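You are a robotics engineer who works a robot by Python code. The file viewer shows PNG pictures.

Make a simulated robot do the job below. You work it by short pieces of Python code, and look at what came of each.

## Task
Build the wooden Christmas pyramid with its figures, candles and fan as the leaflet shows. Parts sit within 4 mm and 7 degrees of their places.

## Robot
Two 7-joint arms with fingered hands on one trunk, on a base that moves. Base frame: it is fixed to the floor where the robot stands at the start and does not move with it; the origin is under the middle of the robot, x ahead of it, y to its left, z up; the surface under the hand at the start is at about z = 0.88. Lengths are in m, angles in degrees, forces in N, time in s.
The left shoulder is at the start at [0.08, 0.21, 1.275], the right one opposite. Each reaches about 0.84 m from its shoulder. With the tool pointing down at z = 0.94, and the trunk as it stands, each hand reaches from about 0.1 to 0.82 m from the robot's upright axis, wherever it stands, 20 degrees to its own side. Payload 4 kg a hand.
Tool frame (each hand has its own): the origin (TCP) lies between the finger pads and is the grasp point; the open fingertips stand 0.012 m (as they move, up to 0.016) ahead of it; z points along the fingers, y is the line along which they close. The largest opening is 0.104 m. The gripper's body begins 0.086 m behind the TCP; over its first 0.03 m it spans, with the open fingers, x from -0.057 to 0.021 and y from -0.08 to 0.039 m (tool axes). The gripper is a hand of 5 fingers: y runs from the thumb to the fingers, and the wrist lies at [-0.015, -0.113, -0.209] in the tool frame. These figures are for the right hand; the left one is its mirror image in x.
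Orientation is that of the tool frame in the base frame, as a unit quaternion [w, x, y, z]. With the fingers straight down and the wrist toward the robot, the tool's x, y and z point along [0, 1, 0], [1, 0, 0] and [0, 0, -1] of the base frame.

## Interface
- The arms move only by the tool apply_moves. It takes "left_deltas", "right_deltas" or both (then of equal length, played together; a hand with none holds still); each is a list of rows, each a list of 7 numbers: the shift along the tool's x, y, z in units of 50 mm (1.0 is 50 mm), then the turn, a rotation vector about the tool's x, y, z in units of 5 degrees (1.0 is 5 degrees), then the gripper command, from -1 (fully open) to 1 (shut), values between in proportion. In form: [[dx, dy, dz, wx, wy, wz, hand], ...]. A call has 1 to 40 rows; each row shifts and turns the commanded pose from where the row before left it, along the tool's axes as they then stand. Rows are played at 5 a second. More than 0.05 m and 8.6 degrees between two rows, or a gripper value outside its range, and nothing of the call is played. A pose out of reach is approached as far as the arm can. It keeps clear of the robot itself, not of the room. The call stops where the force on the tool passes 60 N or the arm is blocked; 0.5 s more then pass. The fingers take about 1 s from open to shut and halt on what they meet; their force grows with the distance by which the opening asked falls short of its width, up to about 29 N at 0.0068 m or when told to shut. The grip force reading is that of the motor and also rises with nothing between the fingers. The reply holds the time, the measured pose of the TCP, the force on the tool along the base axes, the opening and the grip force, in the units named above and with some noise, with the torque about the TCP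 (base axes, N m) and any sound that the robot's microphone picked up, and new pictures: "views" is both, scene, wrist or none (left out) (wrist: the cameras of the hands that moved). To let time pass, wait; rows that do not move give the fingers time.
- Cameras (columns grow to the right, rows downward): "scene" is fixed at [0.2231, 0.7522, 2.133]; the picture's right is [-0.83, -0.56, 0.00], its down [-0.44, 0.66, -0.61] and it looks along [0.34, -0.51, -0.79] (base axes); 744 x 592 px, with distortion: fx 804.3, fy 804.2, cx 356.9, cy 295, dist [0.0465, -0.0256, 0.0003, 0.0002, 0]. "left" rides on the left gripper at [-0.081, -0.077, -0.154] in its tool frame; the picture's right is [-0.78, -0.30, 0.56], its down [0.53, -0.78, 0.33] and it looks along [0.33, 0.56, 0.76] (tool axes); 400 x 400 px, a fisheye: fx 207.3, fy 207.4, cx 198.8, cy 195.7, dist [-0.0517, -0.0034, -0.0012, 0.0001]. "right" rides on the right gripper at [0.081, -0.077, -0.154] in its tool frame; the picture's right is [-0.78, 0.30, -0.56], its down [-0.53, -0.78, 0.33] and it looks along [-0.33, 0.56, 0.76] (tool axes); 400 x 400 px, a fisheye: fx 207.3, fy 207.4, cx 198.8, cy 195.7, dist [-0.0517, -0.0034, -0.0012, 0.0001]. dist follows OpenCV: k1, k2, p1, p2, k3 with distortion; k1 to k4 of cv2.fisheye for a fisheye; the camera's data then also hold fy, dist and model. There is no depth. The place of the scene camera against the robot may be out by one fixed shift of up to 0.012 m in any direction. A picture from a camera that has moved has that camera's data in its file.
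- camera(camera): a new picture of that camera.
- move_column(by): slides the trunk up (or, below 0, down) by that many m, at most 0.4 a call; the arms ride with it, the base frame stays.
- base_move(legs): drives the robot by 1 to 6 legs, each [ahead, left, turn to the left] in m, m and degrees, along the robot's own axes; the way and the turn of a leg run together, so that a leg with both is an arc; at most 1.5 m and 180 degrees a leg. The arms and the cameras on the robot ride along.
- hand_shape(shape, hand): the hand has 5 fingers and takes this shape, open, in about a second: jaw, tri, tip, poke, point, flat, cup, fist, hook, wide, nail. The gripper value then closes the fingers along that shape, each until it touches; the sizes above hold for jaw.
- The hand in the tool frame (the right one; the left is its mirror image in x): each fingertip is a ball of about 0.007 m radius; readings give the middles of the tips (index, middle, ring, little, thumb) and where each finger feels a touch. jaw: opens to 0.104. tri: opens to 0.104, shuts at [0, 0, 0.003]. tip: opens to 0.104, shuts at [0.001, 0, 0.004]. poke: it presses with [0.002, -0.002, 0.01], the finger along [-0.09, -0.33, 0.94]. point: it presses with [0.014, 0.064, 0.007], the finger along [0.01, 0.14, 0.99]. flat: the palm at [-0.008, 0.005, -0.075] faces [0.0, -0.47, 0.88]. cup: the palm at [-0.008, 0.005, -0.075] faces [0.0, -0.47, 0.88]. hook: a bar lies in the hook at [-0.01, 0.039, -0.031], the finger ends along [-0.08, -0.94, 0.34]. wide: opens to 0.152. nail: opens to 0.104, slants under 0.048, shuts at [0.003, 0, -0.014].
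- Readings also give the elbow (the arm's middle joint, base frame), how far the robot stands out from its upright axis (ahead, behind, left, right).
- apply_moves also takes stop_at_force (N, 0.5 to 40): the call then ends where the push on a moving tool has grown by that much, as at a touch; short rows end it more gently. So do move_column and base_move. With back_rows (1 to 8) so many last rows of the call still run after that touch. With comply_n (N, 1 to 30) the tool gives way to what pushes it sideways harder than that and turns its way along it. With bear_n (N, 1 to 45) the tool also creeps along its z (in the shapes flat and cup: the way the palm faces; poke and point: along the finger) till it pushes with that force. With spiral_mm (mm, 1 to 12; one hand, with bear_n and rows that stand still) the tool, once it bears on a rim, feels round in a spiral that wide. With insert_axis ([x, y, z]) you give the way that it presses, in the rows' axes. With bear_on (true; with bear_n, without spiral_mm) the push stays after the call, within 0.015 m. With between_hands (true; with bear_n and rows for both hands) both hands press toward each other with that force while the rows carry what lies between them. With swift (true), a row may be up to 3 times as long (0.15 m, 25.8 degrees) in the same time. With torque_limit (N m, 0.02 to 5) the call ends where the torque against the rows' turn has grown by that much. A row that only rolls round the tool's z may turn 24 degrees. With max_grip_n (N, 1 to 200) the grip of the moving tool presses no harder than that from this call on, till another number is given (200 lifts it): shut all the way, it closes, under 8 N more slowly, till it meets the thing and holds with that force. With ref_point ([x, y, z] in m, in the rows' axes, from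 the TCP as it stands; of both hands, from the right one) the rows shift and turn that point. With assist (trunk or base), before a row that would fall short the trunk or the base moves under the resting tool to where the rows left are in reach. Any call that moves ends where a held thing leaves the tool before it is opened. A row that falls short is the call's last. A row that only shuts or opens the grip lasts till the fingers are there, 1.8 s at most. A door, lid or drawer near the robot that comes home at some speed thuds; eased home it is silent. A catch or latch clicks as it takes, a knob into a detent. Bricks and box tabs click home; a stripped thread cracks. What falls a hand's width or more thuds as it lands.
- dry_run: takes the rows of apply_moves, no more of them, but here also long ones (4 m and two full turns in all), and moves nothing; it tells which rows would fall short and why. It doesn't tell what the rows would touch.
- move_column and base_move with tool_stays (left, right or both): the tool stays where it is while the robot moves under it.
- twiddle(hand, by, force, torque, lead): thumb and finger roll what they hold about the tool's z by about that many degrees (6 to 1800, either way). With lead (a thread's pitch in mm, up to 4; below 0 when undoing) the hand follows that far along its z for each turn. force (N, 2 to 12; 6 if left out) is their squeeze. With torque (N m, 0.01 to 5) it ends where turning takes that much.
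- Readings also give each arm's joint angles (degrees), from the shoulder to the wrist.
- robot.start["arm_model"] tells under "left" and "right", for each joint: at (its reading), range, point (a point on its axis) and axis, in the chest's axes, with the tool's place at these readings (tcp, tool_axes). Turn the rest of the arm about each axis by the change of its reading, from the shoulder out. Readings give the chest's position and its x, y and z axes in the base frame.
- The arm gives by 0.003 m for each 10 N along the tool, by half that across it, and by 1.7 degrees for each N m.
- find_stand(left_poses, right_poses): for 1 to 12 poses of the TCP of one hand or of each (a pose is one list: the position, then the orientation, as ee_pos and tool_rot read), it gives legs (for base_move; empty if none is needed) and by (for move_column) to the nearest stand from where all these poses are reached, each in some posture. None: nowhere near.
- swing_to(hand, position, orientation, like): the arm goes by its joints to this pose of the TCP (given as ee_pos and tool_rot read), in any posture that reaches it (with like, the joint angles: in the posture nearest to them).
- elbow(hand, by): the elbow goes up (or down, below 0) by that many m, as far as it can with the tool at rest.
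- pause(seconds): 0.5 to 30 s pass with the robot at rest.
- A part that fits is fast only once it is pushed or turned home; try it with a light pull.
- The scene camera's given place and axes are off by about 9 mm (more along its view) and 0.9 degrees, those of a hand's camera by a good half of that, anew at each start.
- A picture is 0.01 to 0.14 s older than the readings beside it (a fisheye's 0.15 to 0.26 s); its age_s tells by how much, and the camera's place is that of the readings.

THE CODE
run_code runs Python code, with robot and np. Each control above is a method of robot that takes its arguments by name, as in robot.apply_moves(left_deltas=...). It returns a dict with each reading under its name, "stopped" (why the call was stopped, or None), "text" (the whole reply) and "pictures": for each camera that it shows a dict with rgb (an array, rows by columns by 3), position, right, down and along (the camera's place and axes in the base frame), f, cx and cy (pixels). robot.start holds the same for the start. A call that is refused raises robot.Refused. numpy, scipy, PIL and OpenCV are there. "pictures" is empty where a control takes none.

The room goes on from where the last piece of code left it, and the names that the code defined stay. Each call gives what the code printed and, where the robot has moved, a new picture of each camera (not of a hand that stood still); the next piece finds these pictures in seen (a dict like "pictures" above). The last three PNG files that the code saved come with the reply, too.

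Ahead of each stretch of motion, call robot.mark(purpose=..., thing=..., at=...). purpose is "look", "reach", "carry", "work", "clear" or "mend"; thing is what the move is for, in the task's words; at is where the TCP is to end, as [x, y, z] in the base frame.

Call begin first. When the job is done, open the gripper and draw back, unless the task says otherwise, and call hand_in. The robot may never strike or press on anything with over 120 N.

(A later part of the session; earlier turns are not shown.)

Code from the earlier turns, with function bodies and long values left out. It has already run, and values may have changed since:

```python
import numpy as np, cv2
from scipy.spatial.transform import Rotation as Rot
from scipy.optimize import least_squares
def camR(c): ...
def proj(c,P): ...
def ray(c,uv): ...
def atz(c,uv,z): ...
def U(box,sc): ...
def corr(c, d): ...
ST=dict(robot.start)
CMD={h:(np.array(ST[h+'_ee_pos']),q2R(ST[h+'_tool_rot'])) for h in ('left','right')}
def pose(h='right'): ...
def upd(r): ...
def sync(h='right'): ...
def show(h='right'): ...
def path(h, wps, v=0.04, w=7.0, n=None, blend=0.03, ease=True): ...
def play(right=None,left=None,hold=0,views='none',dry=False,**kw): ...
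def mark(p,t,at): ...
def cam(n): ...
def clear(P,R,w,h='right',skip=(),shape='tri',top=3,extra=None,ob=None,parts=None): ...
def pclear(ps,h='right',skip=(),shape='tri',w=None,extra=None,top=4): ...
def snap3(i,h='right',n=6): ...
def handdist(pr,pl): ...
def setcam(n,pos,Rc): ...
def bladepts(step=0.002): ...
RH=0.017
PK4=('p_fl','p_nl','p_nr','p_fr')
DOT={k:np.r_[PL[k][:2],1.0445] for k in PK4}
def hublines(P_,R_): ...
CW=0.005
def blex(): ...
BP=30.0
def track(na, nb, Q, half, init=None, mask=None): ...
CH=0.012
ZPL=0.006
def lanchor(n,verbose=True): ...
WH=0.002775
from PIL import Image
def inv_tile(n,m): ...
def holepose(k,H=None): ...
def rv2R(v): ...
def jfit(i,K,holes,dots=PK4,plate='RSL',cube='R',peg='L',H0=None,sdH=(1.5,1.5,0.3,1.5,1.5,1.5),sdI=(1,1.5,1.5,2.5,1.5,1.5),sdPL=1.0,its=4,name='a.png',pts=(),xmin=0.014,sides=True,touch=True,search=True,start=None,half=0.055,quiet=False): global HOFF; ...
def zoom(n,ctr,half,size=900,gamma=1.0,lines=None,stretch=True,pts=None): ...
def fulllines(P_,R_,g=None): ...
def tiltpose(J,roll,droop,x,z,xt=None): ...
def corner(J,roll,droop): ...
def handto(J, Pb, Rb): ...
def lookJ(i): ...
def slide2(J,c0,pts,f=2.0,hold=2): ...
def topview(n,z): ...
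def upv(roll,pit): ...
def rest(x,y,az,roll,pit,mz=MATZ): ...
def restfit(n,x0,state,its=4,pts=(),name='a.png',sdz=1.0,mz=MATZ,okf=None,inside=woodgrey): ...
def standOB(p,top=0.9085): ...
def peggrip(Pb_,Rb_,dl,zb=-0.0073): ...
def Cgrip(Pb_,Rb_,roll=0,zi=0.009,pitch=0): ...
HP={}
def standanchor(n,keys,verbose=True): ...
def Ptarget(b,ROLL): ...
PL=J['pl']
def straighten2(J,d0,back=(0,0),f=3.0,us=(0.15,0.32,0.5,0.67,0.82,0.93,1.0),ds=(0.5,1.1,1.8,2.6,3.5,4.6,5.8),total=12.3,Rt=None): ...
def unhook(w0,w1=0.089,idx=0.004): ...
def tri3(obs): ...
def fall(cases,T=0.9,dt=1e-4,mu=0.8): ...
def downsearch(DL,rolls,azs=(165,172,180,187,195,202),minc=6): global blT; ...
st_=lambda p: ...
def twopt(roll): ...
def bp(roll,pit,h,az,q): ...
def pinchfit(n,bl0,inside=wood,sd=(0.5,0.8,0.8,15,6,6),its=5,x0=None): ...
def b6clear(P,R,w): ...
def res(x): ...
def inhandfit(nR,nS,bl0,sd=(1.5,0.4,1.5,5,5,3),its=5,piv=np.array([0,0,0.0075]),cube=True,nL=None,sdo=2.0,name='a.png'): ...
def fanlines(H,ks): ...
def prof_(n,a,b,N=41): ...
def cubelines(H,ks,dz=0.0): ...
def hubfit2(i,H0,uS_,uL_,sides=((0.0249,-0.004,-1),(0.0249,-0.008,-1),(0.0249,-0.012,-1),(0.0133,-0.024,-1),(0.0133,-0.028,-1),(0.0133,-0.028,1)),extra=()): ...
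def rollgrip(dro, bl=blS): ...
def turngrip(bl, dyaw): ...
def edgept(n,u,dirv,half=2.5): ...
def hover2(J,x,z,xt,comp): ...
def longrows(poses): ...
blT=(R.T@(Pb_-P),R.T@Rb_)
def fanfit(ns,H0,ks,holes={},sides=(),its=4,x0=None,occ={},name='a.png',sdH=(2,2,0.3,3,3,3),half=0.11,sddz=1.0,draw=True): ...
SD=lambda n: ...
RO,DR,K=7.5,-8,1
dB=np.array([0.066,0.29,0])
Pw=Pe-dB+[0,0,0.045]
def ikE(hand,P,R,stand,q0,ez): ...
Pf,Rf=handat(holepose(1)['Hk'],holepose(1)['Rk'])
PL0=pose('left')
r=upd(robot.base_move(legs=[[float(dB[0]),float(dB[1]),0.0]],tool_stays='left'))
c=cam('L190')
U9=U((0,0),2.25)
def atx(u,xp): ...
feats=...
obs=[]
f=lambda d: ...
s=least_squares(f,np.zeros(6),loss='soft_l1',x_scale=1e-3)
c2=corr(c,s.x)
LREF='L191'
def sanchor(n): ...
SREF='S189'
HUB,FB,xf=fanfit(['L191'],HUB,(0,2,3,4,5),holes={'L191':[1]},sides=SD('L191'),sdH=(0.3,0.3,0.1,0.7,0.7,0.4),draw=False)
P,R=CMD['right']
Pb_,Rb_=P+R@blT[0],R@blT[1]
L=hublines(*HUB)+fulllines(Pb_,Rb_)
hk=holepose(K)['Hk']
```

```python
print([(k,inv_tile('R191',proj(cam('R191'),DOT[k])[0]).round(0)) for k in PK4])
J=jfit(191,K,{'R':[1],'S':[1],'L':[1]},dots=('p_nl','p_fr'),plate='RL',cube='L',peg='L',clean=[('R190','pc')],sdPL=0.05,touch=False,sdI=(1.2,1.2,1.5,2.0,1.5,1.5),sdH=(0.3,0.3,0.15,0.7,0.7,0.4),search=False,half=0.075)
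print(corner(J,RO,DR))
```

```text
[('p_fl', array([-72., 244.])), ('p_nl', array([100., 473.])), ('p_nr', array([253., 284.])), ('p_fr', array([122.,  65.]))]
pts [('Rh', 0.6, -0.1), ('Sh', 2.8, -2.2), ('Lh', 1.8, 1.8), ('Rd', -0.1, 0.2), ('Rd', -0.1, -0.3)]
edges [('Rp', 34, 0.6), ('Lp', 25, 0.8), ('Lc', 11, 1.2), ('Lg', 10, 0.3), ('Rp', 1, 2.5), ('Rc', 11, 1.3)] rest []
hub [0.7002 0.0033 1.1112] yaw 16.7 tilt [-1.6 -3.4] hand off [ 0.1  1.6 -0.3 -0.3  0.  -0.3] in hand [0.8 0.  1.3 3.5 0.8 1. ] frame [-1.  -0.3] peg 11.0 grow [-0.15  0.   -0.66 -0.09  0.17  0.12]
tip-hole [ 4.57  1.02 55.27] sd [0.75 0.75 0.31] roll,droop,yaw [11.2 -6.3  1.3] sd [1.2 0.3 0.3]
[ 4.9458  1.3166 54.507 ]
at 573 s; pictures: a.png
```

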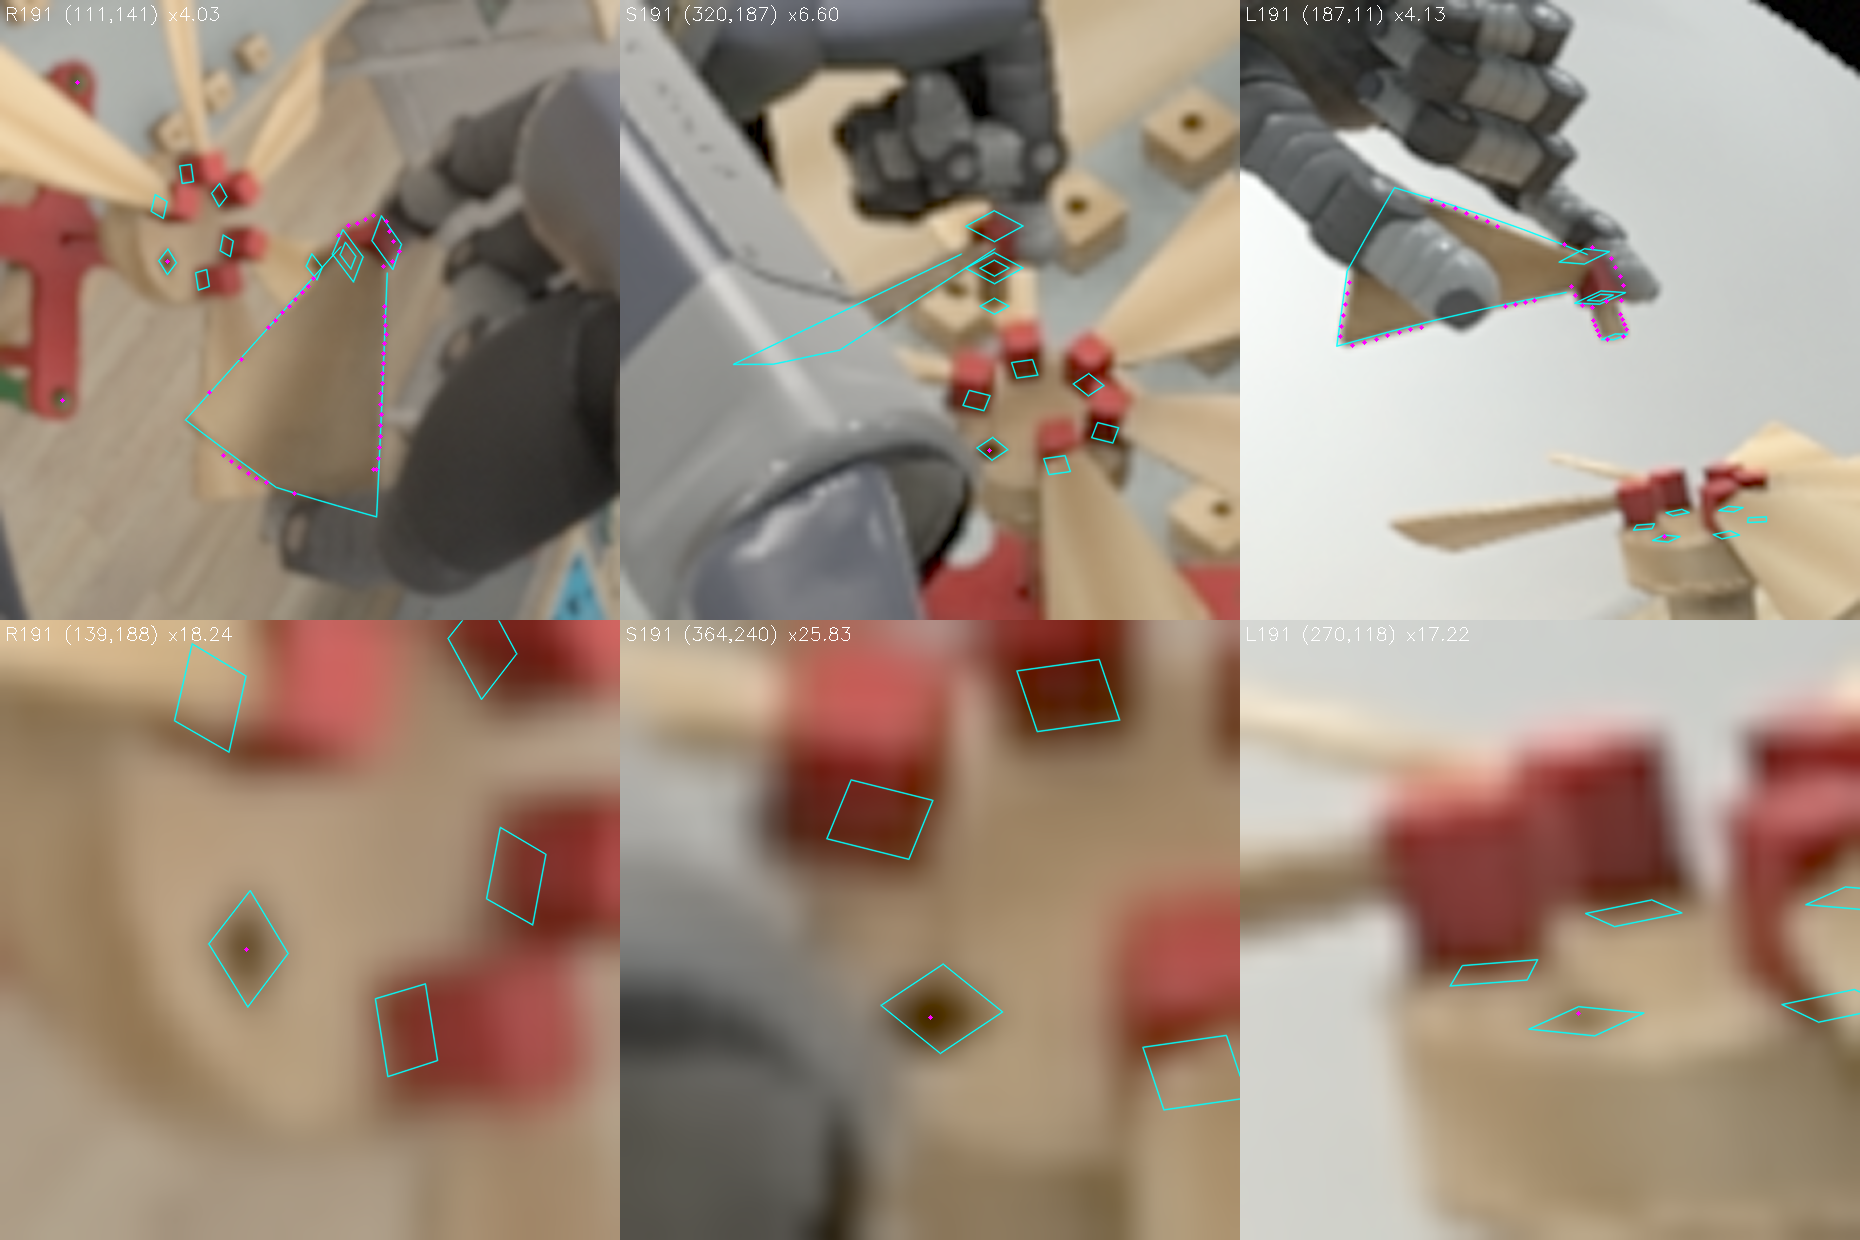

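```python
import inspect
blT=J['inh']
Pn,Rn=handto(J,*tiltpose(J,RO,DR,2.3,9))
P,R=CMD['right']
print(P.round(4),Pn.round(4),np.degrees(Rot.from_matrix(Rn@R.T).as_rotvec()).round(1))
h=Pn[2]-P[2]
ps=path('right',[(np.array([Pn[0],Pn[1],P[2]+h*0.45]),Rn,1.0),(Pn,Rn,1.0)],v=0.009,w=2.0,blend=0.01)
print(len(ps)); print(np.array([p[0] for p in ps]).round(4))
print(play(right=ps,dry=True))
print(pclear(ps,'right',shape='tip',w=ST.get('right_opening',0.05) if isinstance(ST,dict) else 0.05,extra=blex(),top=6))
print(handdist(ps,[CMD['left']]))
print({k:v for k,v in ST.items() if k not in ('text','pictures')})
```

```text
[0.7016 0.0478 1.1891] [0.7009 0.048  1.1438] [ 0.8 -3.7 -1.8]
8
[[0.7015 0.0478 1.1866]
 [0.7013 0.0479 1.1811]
 [0.7011 0.0479 1.1738]
 [0.7009 0.048  1.1665]
 [0.7009 0.048  1.1591]
 [0.7009 0.048  1.1518]
 [0.7009 0.048  1.1463]
 [0.7009 0.048  1.1438]]
every row is in reach
right fingertips at the last pose, as now bent (base frame): [[0.698, 0.01, 1.137], [0.715, 0.049, 1.201], [0.703, 0.052, 1.213], [0.694, 0.052, 1.223], [0.701, 0.086, 1.144]]
[(6.0, 'fan137', 'index', 7), (6.9, 'fan17', 'held', 7), (12.1, 'hub', 'held', 7), (15.2, 'fan197', 'held', 7), (15.3, 'fan317', 'held', 7), (34.7, 'fan257', 'held', 3)]
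[83, 80, 77, 73, 70, 67, 64, 63]
{'stopped': None, 't': 572.7, 'left_ee_pos': [0.7433, 0.1516, 1.074], 'left_tool_rot': [0.326, 0.855, 0.401, -0.033], 'left_force': [-0.5, -0.6, 0.3], 'left_ft_torque': [0.03, 0.06, -0.03], 'left_gripper_width': 0.0365, 'left_gripper_force': 0.1, 'left_shape': 'tri', 'left_fingertips': [[-0.0082, 0.0243, 0.0045], [0.0087, 0.0247, 0.0038], [0.025, -0.0069, -0.0564], [0.0368, -0.0074, -0.0619], [0.0003, -0.026, 0.003]], 'left_joint angles': [-54.3, 22.0, 36.1, 88.5, 33.8, -48.3, -28.3], 'left_elbow': [0.351, 0.4126, 1.0714], 'right_ee_pos': [0.7025, 0.0484, 1.1889], 'right_tool_rot': [-0.019, 0.974, 0.003, -0.227], 'right_force': [-0.8, 0.2, -0.4], 'right_ft_torque': [-0.01, -0.01, 0.0], 'right_gripper_width': 0.0662, 'right_gripper_force': 9.0, 'right_shape': 'tip', 'right_fingertips': [[0.0001, 0.0413, 0.0055], [-0.0086, -0.0022, -0.0575], [-0.0249, -0.0048, -0.0656], [-0.037, -0.006, -0.0695], [-0.0013, -0.0361, 0.0019]], 'right_joint angles': [-42.3, 88.6, 80.7, 66.9, -127.9, -100.9, 49.4], 'right_elbow': [0.5144, 0.2936, 1.3436], 'trunk travel left (down, up)': [-0.731, 0.109], 'robot x, y, heading': [0.2234, 0.2892, -0.2], 'stands out': [0.611, 0.27, 0.3, 0.302], 'chest position': [0.2294, 0.2887, 1.356], 'chest axes': [[1.0, -0.0015, -0.0027], [0.0015, 1.0, 0.0003], [0.0027, -0.0003, 1.0]], 'arm_model': {'left': {'at': [-29.16, 58.33, 22.48, 93.07, -26.53, -107.78, -7.22], 'range': [[-107.0, 107.0], [-66.0, 124.0], [-147.0, 147.0], [2.0, 147.0], [-164.0, 164.0], [-115.0, 115.0], [-172.0, 172.0]], 'point': [[0.0763, 0.2113, 0.0701], [0.0765, 0.2113, 0.0001], [0.1435, 0.1739, -0.0469], [0.2877, 0.0848, -0.1724], [0.3266, 0.1045, -0.0846], [0.4423, 0.1291, 0.0816], [0.4847, 0.129, 0.0259]], 'axis': [[-0.0028, 0.001, 1.0], [-0.4872, -0.8733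, -0.0005], [-0.7447, 0.4152, 0.5226], [-0.2758, -0.9044, 0.3255], [-0.567, -0.1204, -0.8149], [0.1, -0.992, 0.077], [-0.6054, 0.0008, 0.7959]], 'slides': [False, False, False, False, False, False, False], 'tcp': [0.5567, 0.1139, -0.1271], 'tool_axes': [[0.0001, 1.0, -0.0009], [1.0, -0.0001, 0.0045], [0.0045, -0.0009, -1.0]]}, 'right': {'at': [37.85, 46.46, -11.68, 106.94, 27.2, -115.04, -7.12], 'range': [[-107.0, 107.0], [-66.0, 124.0], [-147.0, 147.0], [2.0, 147.0], [-164.0, 164.0], [-115.0, 115.0], [-172.0, 172.0]], 'point': [[0.0763, -0.2087, 0.0705], [0.0765, -0.2087, 0.0005], [0.1281, -0.2488, -0.0613], [0.2357, -0.3373, -0.2198], [0.2649, -0.3381, -0.1262], [0.3586, -0.3611, 0.0536], [0.401, -0.361, -0.0021]], 'axis': [[0.0028, -0.001, -1.0], [-0.6136, -0.7896, -0.0009], [0.5743, -0.4455, -0.6868], [-0.4912, -0.8587, 0.1463], [0.4591, -0.1125, 0.8812], [-0.0984, -0.9923, -0.0754], [0.6056, 0.0004, -0.7958]], 'slides': [False, False, False, False, False, False, False], 'tcp': [0.473, -0.346, -0.1551], 'tool_axes': [[-0.0001, 1.0, 0.0004], [1.0, 0.0001, 0.0047], [0.0047, 0.0004, -1.0]]}}, "left joints allow a turn about the tool's z of": [120.0, -240.0], "right joints allow a turn about the tool's z of": [30.0, -190.0], 'left_mean force': [-0.14, 0.08, -0.14], 'right_mean force': [0.11, -0.08, 0.31], 'right_touch': [[0.001, 0.0379, -0.0013], None, None, None, [-0.0007, -0.0361, -0.0183]], 'stopped in row 7 (right hand)': "the force on the tool changed by as much as was asked; the commanded pose now lies on the row's line, as far along as the tool got", 'stopped in row 3 (right hand)': "the force on the tool changed by as much as was asked; the commanded pose now lies on the row's line, as far along as the tool got", 'stopped in row 10 (right hand)': "the force on the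 tool changed by as much as was asked; the commanded pose now lies on the row's line, as far along as the tool got", 'left_touch': [[-0.0058, 0.0101, 0.0038], [0.0078, 0.0096, 0.0048], None, None, [-0.001, -0.0098, 0.003]], 'stopped in row 10 (left hand)': "the force on the tool changed by as much as was asked; the commanded pose now lies on the row's line, as far along as the tool got", 'stopped in row 6 (right hand)': "the force on the tool changed by as much as was asked; the commanded pose now lies on the row's line, as far along as the tool got", 'stopped in row 5 (right hand)': "the force on the tool changed by as much as was asked; the commanded pose now lies on the row's line, as far along as the tool got", 'stopped in row 8 (right hand)': "the force on the tool changed by as much as was asked; the commanded pose now lies on the row's line, as far along as the tool got", 'stopped in row 9 (right hand)': "the force on the tool changed by as much as was asked; the commanded pose now lies on the row's line, as far along as the tool got", 'stopped in row 14 (right hand)': "the force on the tool changed by as much as was asked; the commanded pose now lies on the row's line, as far along as the tool got", 'stopped in row 4 (right hand)': "the force on the tool changed by as much as was asked; the commanded pose now lies on the row's line, as far along as the tool got", 'stopped in row 11 (right hand)': "the force on the tool changed by as much as was asked; the commanded pose now lies on the row's line, as far along as the tool got", 'stopped in row 12 (right hand)': "the force on the tool changed by as much as was asked; the commanded pose now lies on the row's line, as far along as the tool got"}
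at 573 s; pictures: scene
```

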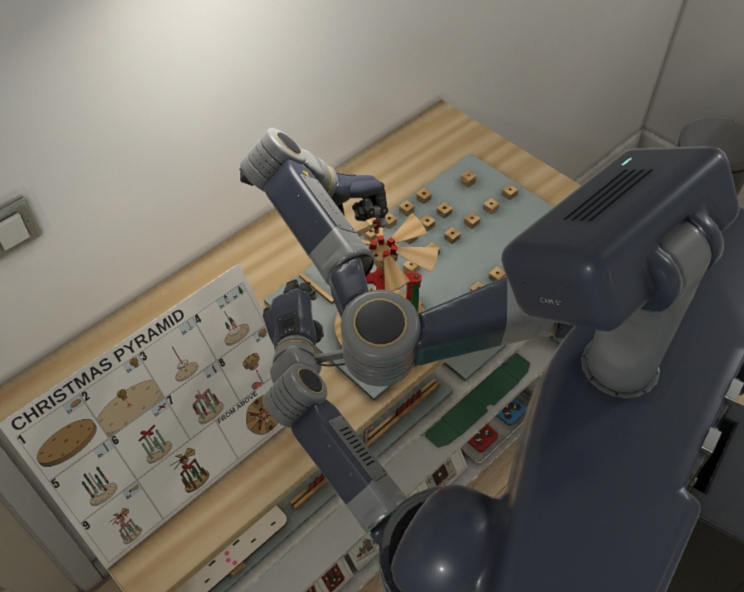

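```python
print(RH,PL,WH)
for ro,dr,x,z in ((RO,DR,2.3,9),(RO,DR,1.9,1.8),(RO,DR,-0.8,-2.7),(3,-4,0,-6),(0,0,0.3,-12)):
    Pb,Rb=tiltpose(J,ro,dr,x,z); p,r=handto(J,Pb,Rb)
    print((ro,dr,x,z),p.round(4),clear(p,r,0.0662,'right',(),'tip',8,blex()))
```

```text
0.017 0.011004385404249249 0.002775
(7.5, -8, 2.3, 9) [0.7009 0.048  1.1438] [(6.0, 'fan137', 'index'), (6.9, 'fan17', 'held'), (10.9, 'fan197', 'index'), (12.1, 'hub', 'held'), (14.8, 'fan257', 'index'), (14.8, 'fan317', 'index'), (23.7, 'spindle', 'held'), (80.1, 'cross', 'held')]
(7.5, -8, 1.9, 1.8) [0.7014 0.0479 1.1366] [(0.5, 'fan137', 'index'), (0.7, 'fan17', 'held'), (4.9, 'hub', 'held'), (6.4, 'fan197', 'index'), (10.1, 'fan317', 'index'), (10.4, 'fan257', 'index'), (16.7, 'spindle', 'held'), (72.9, 'cross', 'held')]
(7.5, -8, -0.8, -2.7) [0.7035 0.0449 1.1319] [(-2.4, 'fan17', 'held'), (0.3, 'hub', 'held'), (2.3, 'fan137', 'index'), (4.3, 'fan317', 'index'), (5.1, 'fan197', 'index'), (6.2, 'fan257', 'index'), (11.6, 'spindle', 'held'), (68.3, 'cross', 'held')]
(3, -4, 0, -6) [0.702  0.0479 1.1257] [(-3.3, 'hub', 'held'), (-0.8, 'fan17', 'held'), (-0.4, 'fan137', 'index'), (4.9, 'fan197', 'index'), (5.2, 'fan317', 'index'), (8.0, 'fan257', 'index'), (8.6, 'spindle', 'held'), (64.7, 'cross', 'held')]
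(0, 0, 0.3, -12) [0.7015 0.05   1.1169] [(-9.5, 'hub', 'held'), (-1.8, 'fan137', 'index'), (-0.5, 'fan17', 'index'), (4.1, 'spindle', 'held'), (5.2, 'fan317', 'index'), (5.5, 'fan197', 'index'), (8.5, 'fan257', 'index'), (58.5, 'cross', 'held')]
at 573 s; pictures: none, as the robot has not moved
```

```python
from scipy.spatial import cKDTree
print(CW,CH,BP,ZPL)
Qd=bladepts(0.001)
g=np.mgrid[-CW:CW:11j,-CW:CW:11j,0:CH:13j].reshape(3,-1).T
Qd=np.vstack([Qd,g])
def exact(ro,dr,x,z,xt=None):
    Pb,Rb=tiltpose(J,ro,dr,x,z,xt); p,r=handto(J,Pb,Rb)
    held=Qd@Rb.T+Pb
    ft=np.array(ST['right_fingertips'])@r.T+p
    tipb=J['Rb'].T@(J['tip']-J['Pb']); idx=Pb+Rb@tipb
    out={}
    for k in (0,2,3,4,5):
        h=holepose(k); T=cKDTree(Qd@h['Rk'].T+h['Hk']+h['Rk'][:,2]*0.001)
        out[k]=(round(T.query(held)[0].min()*1e3,1),round(T.query(idx)[0]*1e3-7,1),round(T.query(ft[4])[0]*1e3-7,1))
    return out
print((J['Rb'].T@(J['tip']-J['Pb'])*1e3).round(1))
for ro,dr in ((7.5,-8),(-7.5,-8)):
    for a in ((ro,dr,2.3,9),(ro,dr,1.9,1.8),(ro,dr,-0.8,-2.7),(ro*0.4,dr*0.4,0,-6),(0.01*ro,-0.01,0.3,-11)):
        print(a,exact(*a))
```

```text
0.005 0.012 30.0 0.006
[  0.  -0. -11.]
(7.5, -8, 2.3, 9) {0: (np.float64(7.6), 6.4, 66.4), 2: (np.float64(8.1), 3.8, 48.9), 3: (np.float64(17.8), 16.7, 77.3), 4: (np.float64(25.7), 24.4, 88.2), 5: (np.float64(18.0), 18.8, 82.6)}
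(7.5, -8, 1.9, 1.8) {0: (np.float64(3.6), 5.9, 64.7), 2: (np.float64(3.4), 3.7, 45.4), 3: (np.float64(16.1), 16.5, 75.9), 4: (np.float64(24.1), 24.0, 86.9), 5: (np.float64(15.9), 18.3, 81.2)}
(7.5, -8, -0.8, -2.7) {0: (np.float64(0.2), 2.6, 60.5), 2: (np.float64(5.4), 4.2, 43.3), 3: (np.float64(15.4), 15.9, 72.7), 4: (np.float64(20.8), 21.4, 83.6), 5: (np.float64(11.5), 14.7, 77.4)}
(3.0, -3.2, 0, -6) {0: (np.float64(1.8), 5.3, 63.5), 2: (np.float64(3.8), 5.5, 41.0), 3: (np.float64(15.6), 16.9, 74.8), 4: (np.float64(23.0), 22.9, 85.8), 5: (np.float64(14.3), 16.6, 80.0)}
(0.075, -0.01, 0.3, -11) {0: (np.float64(3.6), 9.1, 66.1), 2: (np.float64(3.5), 9.0, 40.5), 3: (np.float64(16.1), 18.9, 75.8), 4: (np.float64(24.4), 24.8, 86.9), 5: (np.float64(16.2), 19.0, 81.2)}
(-7.5, -8, 2.3, 9) {0: (np.float64(8.2), 3.8, 65.2), 2: (np.float64(7.5), 6.3, 47.4), 3: (np.float64(17.9), 18.7, 76.8), 4: (np.float64(25.7), 24.4, 87.8), 5: (np.float64(17.9), 16.7, 81.9)}
(-7.5, -8, 1.9, 1.8) {0: (np.float64(3.5), 3.7, 64.4), 2: (np.float64(3.5), 5.8, 43.9), 3: (np.float64(15.9), 18.2, 75.9), 4: (np.float64(24.2), 24.0, 86.9), 5: (np.float64(16.1), 16.6, 81.1)}
(-7.5, -8, -0.8, -2.7) {0: (np.float64(5.6), 4.3, 64.1), 2: (np.float64(0.3), 2.5, 38.9), 3: (np.float64(11.5), 14.6, 73.3), 4: (np.float64(20.9), 21.4, 84.6), 5: (np.float64(15.5), 16.0, 79.5)}
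(-3.0, -3.2, 0, -6) {0: (np.float64(4.0), 5.6, 64.7), 2: (np.float64(1.7), 5.2, 39.8), 3: (np.float64(14.3), 16.6, 75.0), 4: (np.float64(23.0), 22.9, 86.1), 5: (np.float64(15.7), 17.0, 80.6)}
(-0.075, -0.01, 0.3, -11) {0: (np.float64(3.6), 9.1, 66.1), 2: (np.float64(3.5), 9.0, 40.6), 3: (np.float64(16.1), 19.0, 75.8), 4: (np.float64(24.4), 24.8, 86.9), 5: (np.float64(16.2), 19.0, 81.2)}
at 573 s; pictures: none, as the robot has not moved
```

```python
def exact(ro,dr,x,z,xt=None,ib=np.array([-0.010,0.0021,0.0074])):
    Pb,Rb=tiltpose(J,ro,dr,x,z,xt); p,r=handto(J,Pb,Rb)
    held=Qd@Rb.T+Pb
    ft=np.array(ST['right_fingertips'])@r.T+p
    idx=Pb+Rb@ib
    out={}
    for k in (0,2,3,5):
        h=holepose(k); T=cKDTree(Qd@h['Rk'].T+h['Hk']+h['Rk'][:,2]*0.001)
        out[k]=(float(round(T.query(held)[0].min()*1e3,1)),float(round(T.query(idx)[0]*1e3-7,1)))
    return out,(Rb.T@(ft[0]-Pb)*1e3).round(1)
for ro,dr in ((7.5,-8),(6.5,-7)):
    for a in ((ro,dr,2.3,9),(ro,dr,1.9,1.8),(ro,dr,0,-2.7),(ro*0.4,dr*0.4,0,-6),(0.01*ro,-0.01,0.3,-11)):
        print(a,exact(*a))
```

```text
(7.5, -8, 2.3, 9) ({0: (7.6, 10.1), 2: (8.1, 8.3), 3: (17.8, 12.5), 5: (18.0, 14.8)}, array([-12. ,   3.2,   6. ]))
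(7.5, -8, 1.9, 1.8) ({0: (3.6, 5.0), 2: (3.4, 2.8), 3: (16.1, 8.4), 5: (15.9, 10.7)}, array([-12. ,   3.2,   6. ]))
(7.5, -8, 0, -2.7) ({0: (0.8, 2.5), 2: (4.6, 3.3), 3: (15.4, 7.8), 5: (12.6, 7.1)}, array([-12. ,   3.2,   6. ]))
(3.0, -3.2, 0, -6) ({0: (1.8, 2.8), 2: (3.8, 1.1), 3: (15.6, 7.2), 5: (14.3, 8.9)}, array([-12.1,   3.2,   5.9]))
(0.075, -0.01, 0.3, -11) ({0: (3.6, 3.5), 2: (3.5, -0.6), 3: (16.1, 7.0), 5: (16.2, 10.6)}, array([-12.1,   3.2,   5.8]))
(6.5, -7, 2.3, 9) ({0: (7.8, 10.3), 2: (8.1, 8.2), 3: (17.9, 12.5), 5: (18.3, 15.2)}, array([-12. ,   3.2,   6. ]))
(6.5, -7, 1.9, 1.8) ({0: (3.9, 5.2), 2: (3.4, 2.6), 3: (16.1, 8.4), 5: (16.3, 11.2)}, array([-12. ,   3.2,   6. ]))
(6.5, -7, 0, -2.7) ({0: (1.0, 2.7), 2: (4.4, 2.9), 3: (15.4, 7.7), 5: (13.0, 7.5)}, array([-12. ,   3.2,   6. ]))
(2.6, -2.8000000000000003, 0, -6) ({0: (2.0, 2.9), 2: (3.8, 0.9), 3: (15.7, 7.2), 5: (14.5, 9.1)}, array([-12.1,   3.2,   5.9]))
(0.065, -0.01, 0.3, -11) ({0: (3.6, 3.5), 2: (3.5, -0.6), 3: (16.1, 7.0), 5: (16.2, 10.6)}, array([-12.1,   3.2,   5.8]))
at 573 s; pictures: none, as the robot has not moved
```

```python
mark('carry','last fan blade',Pn-[0,0,0.024])
r=play(right=ps,hold=2,stop_at_force=3.0); show('right'); print(r['stopped'],ST['right_elbow'])
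lookJ(192)
J=jfit(192,K,{'R':[1],'S':[1],'L':[1]},dots=('p_nl','p_fr'),plate='RL',cube='L',peg='L',clean=[('R190','pc')],sdPL=0.05,touch=False,sdH=(0.3,0.3,0.15,0.7,0.7,0.4),search=False)
print(corner(J,RO,DR))
```

```text
t 575.3 right P [0.7009 0.0499 1.1436] err mm [ 0.   1.9 -0.2] rot err [ 0.25  0.24 -0.09] F [1.0, 0.1, -0.2] T [0.0, 0.04, 0.0] w 0.0662 gf 9.1 stopped None
None [0.5071, 0.301, 1.3243]
fine right [0.7003 0.049  1.1439] vs cmd mm [-0.6  1.1  0.2] deg [ 0.15  0.18 -0.19]
pts [('Rh', -0.9, -0.1), ('Sh', 3.3, -3.3), ('Lh', 1.5, 1.3), ('Rd', 0.0, 0.7), ('Rd', -0.0, -0.9)]
edges [('Rp', 31, 0.7), ('Lp', 18, 0.5), ('Lc', 12, 0.9), ('Lg', 9, 0.5), ('Rp', 1, 1.2), ('Rc', 12, 1.1)] rest []
hub [0.7    0.0031 1.1112] yaw 16.8 tilt [-1.9 -4. ] hand off [ 0.7 -0.6 -0.3  0.  -0.2 -0.3] in hand [ 0.1 -0.7 -0.2 -1.2 -0.3 -0. ] frame [-0.8 -0.2] peg 11.0 grow [-0.06 -0.   -0.51 -0.09 -0.14 -0.05]
tip-hole [1.5  0.7  9.18] sd [0.41 0.42 0.34] roll,droop,yaw [ 6.5 -8.  -0.5] sd [1.2 0.3 0.4]
[1.7981 1.0319 8.5435]
at 575 s; pictures: scene, right, a.png
```

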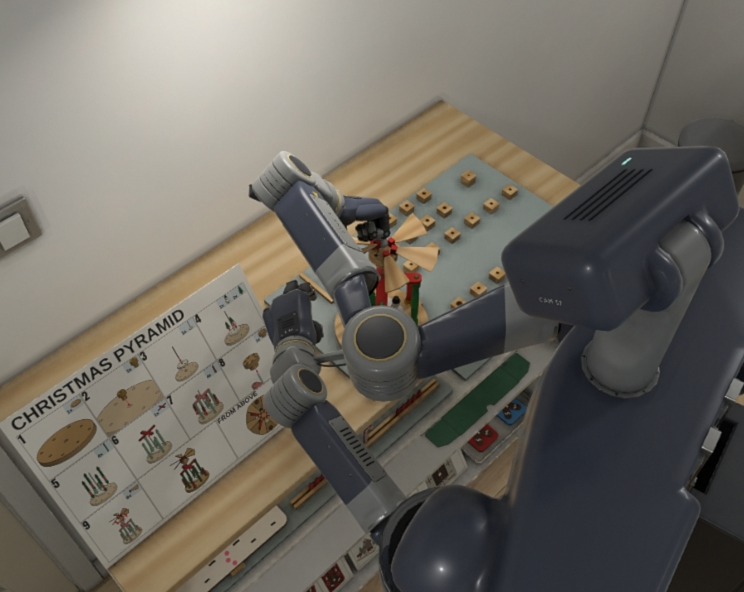

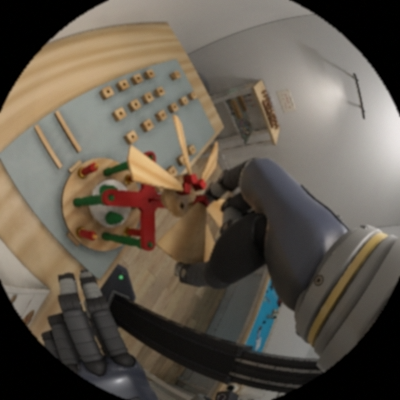

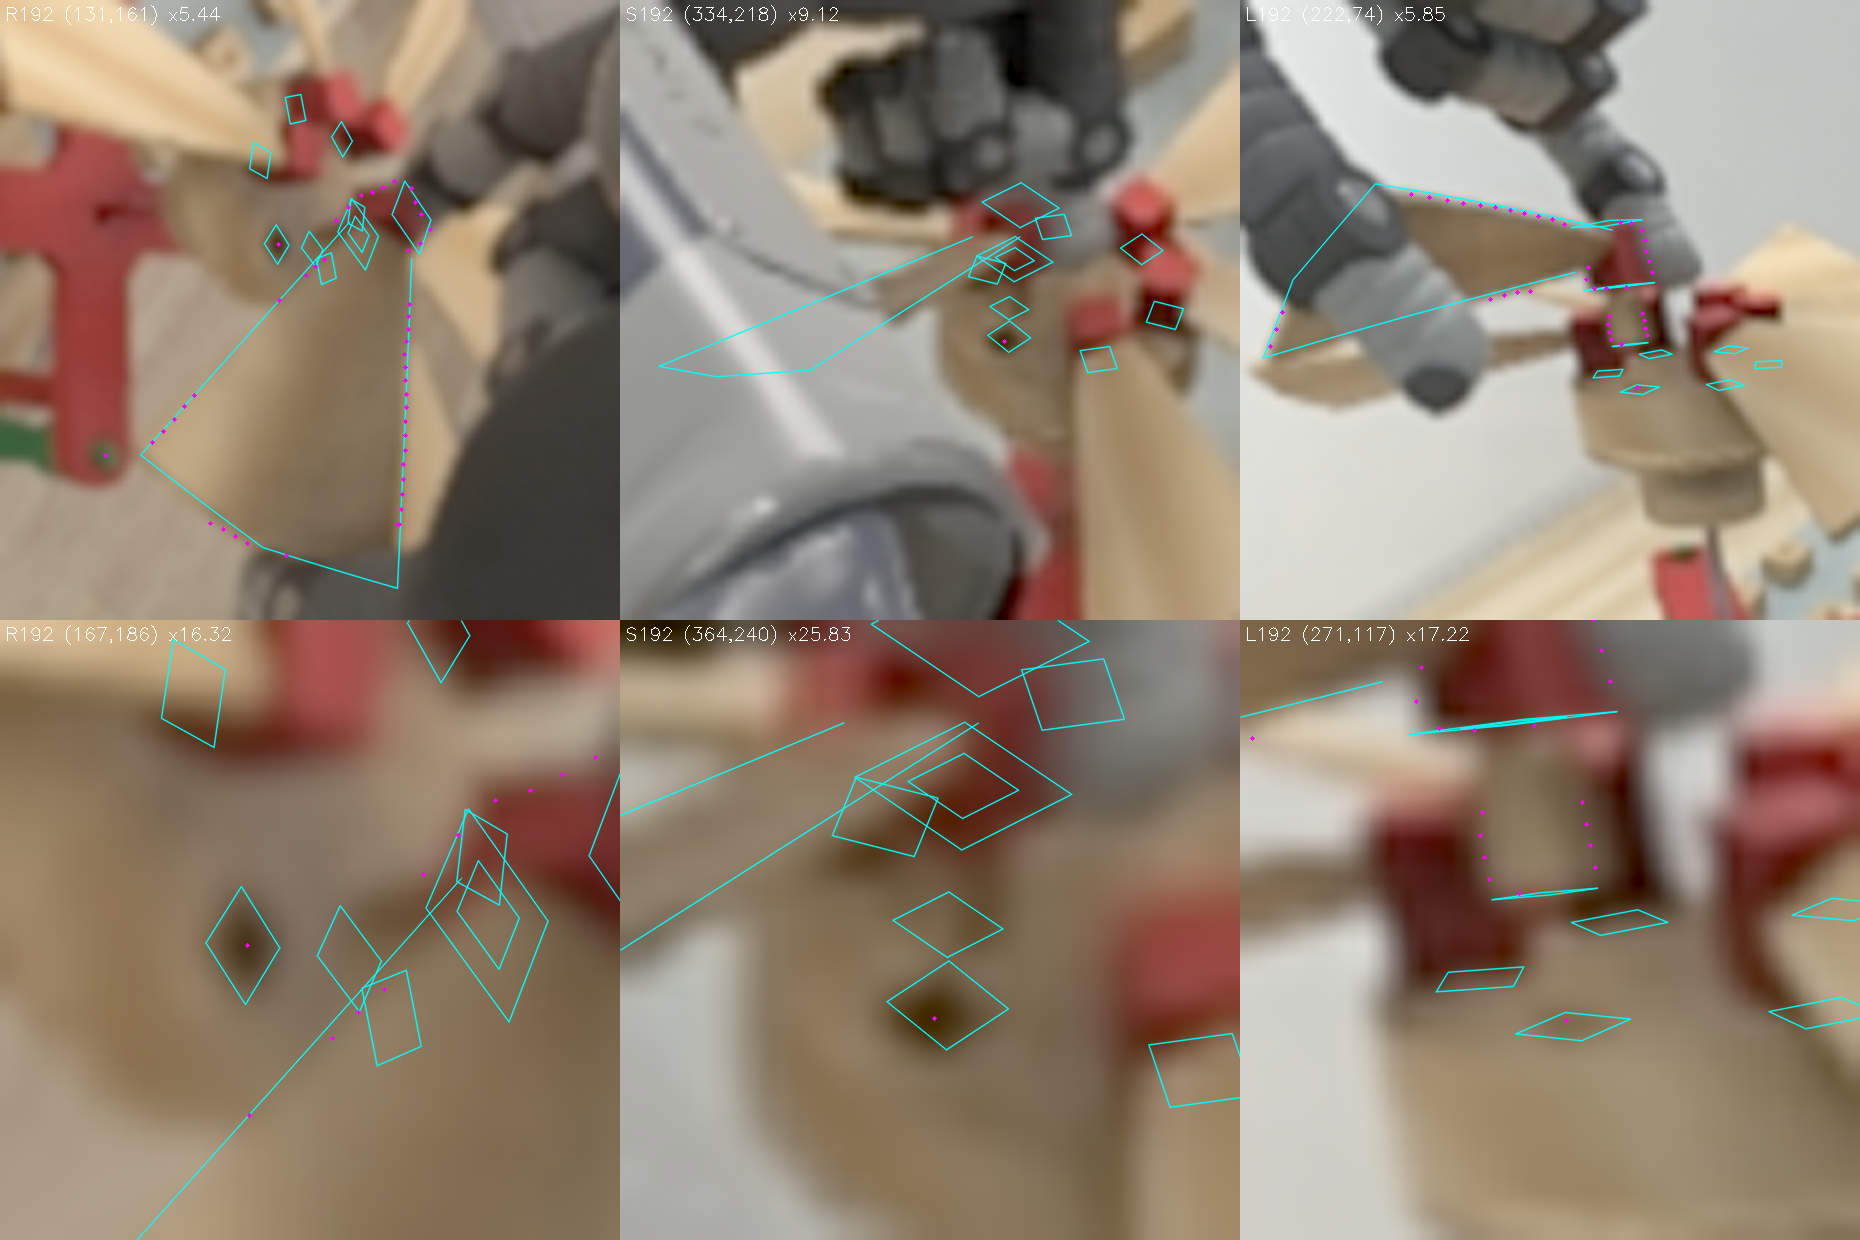

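```python
r=hover2(J,1.9,1.8,1.7,np.array([-0.1,0.7,0])*1e-3)
lookJ(193)
J=jfit(193,K,{'R':[1],'S':[],'L':[1]},dots=('p_nl','p_fr'),plate='RL',cube='L',peg='L',clean=[('R190','pc')],sdPL=0.05,touch=False,sdH=(0.3,0.3,0.15,0.7,0.7,0.4),search=False)
print(corner(J,RO,DR),ST['right_elbow'])
```

```text
move [-0.5  1.3 -6.6] [0.2 0.9 0.6]
t 577.3 right P [0.701  0.0517 1.1368] err mm [ 1.1  1.4 -0.6] rot err [ 0.02 -0.15 -0.04] F [0.0, 0.1, -0.4] T [-0.01, -0.02, 0.0] w 0.0689 gf 9.2 stopped None
fine right [0.7003 0.0515 1.1372] vs cmd mm [ 0.5  1.1 -0.2] deg [-0.02 -0.19 -0.09]
pts [('Rh', 0.5, 0.1), ('Lh', 0.7, 0.1), ('Rd', -0.4, 0.2), ('Rd', 0.3, -0.2)]
edges [('Rp', 34, 1.0), ('Lp', 16, 0.7), ('Lc', 10, 0.6), ('Lg', 5, 0.9), ('Rc', 12, 0.8)] rest []
hub [0.7002 0.0028 1.1112] yaw 16.7 tilt [-2.  -3.5] hand off [ 0.9 -0.8 -0.2  0.  -0.2  0. ] in hand [ 0.4 -0.8 -0.5  0.  -0.4 -0.5] frame [-0.6  0. ] peg 11.0 grow [ 0.08  0.   -0.21 -0.09  0.01 -0.12]
tip-hole [3.95 1.47 2.21] sd [0.39 0.41 0.33] roll,droop,yaw [ 8.8 -8.6 -0.1] sd [1.1 0.3 0.4]
[4.2757 1.8076 1.4582] [0.5074, 0.2983, 1.3202]
at 577 s; pictures: scene, right, a.png
```

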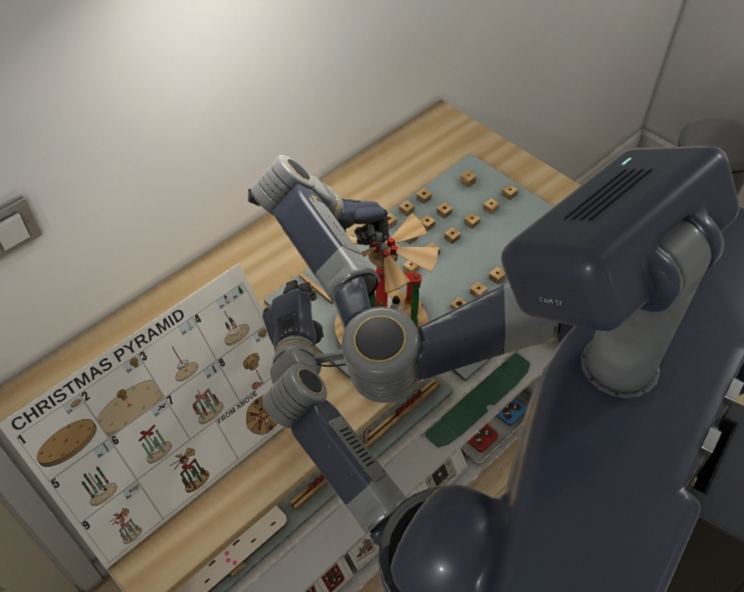

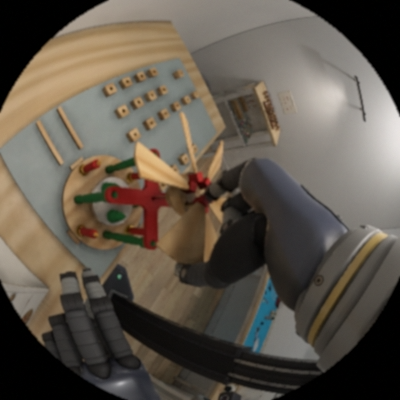

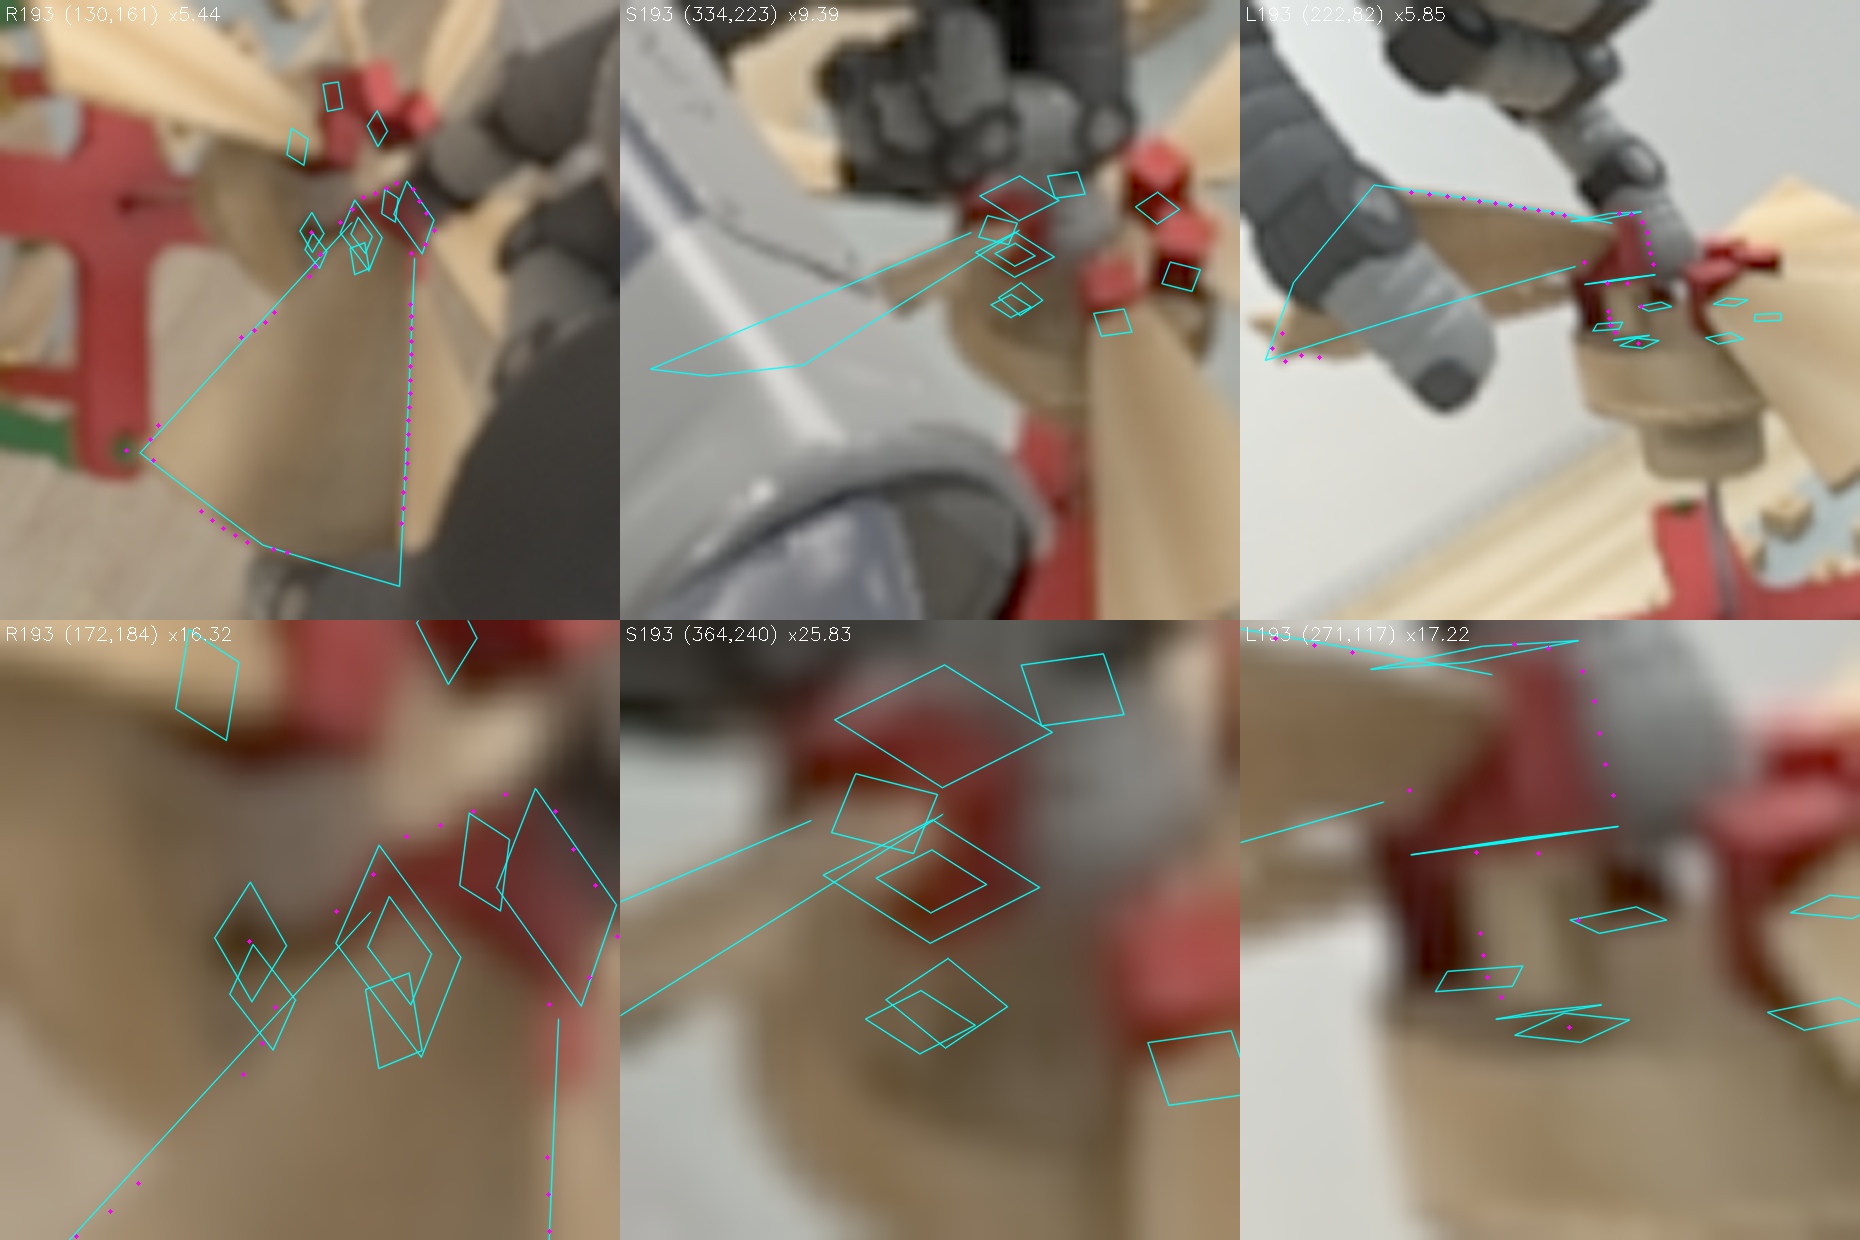

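```python
c0=corner(J,RO,DR)
r=slide2(J,c0,[(3.5,1.8,1.4),(2.6,1.7,1.1),(2.0,1.6,0.5),(1.6,1.4,-0.3),(1.0,0.9,-0.8),(0.4,0.3,-1.3),(-0.3,-0.4,-1.8),(-0.7,-0.8,-2.4),(-0.7,-0.8,-2.7)],hold=3)
print(r['stopped'],ST['right_mean force'],ST['right_touch'])
lookJ(194)
J=jfit(194,K,{'R':[],'S':[],'L':[]},dots=('p_nl','p_fr'),plate='RL',cube='L',peg='',clean=[('R190','pc')],sdPL=0.05,touch=False,sdH=(0.4,0.4,0.15,1.0,1.0,0.6),search=False)
print(corner(J,RO,DR),ST['right_elbow'])
```

```text
t 579.6 right P [0.7031 0.0456 1.1328] err mm [0. 0. 0.] rot err [0. 0. 0.] F [0.1, 1.2, 1.4] T [-0.04, -0.01, -0.02] w 0.0689 gf 9.2 stopped stopped in row 9 (right hand): the force on the tool changed by as much as was asked; the commanded pose now lies on the row's line, as far along as the tool got
stopped in row 9 (right hand): the force on the tool changed by as much as was asked; the commanded pose now lies on the row's line, as far along as the tool got [0.04, -0.12, -0.23] [[0.0018, 0.038, -0.0035], None, None, None, [0.0006, -0.0367, -0.018]]
fine right [0.7023 0.045  1.1333] vs cmd mm [-0.8 -0.6  0.5] deg [ 0.04 -0.03 -0.05]
pts [('Rd', -0.8, 0.9), ('Rd', 0.4, -0.7)]
edges [('Rp', 39, 1.0), ('Lp', 19, 1.5), ('Lc', 8, 0.6), ('Rc', 11, 0.8)] rest []
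hub [0.6986 0.0028 1.1112] yaw 16.9 tilt [-1.6 -3.2] hand off [-1.4  0.5 -0.8  0.2 -0.3 -0.1] in hand [ 0.3 -0.4 -0.4  0.6 -0.7 -1. ] frame [-1.3 -2.7] peg 11.0 grow [ 0.09  0.    0.4  -0.4  -0.01  0.  ]
tip-hole [-1.07 -0.34 -1.79] sd [1.53 1.42 0.55] roll,droop,yaw [ 8.9 -9.5 -0.8] sd [1.3 0.4 0.4]
[-0.7613  0.0361 -2.5925] [0.511, 0.2973, 1.3186]
at 580 s; pictures: scene, right, a.png
```

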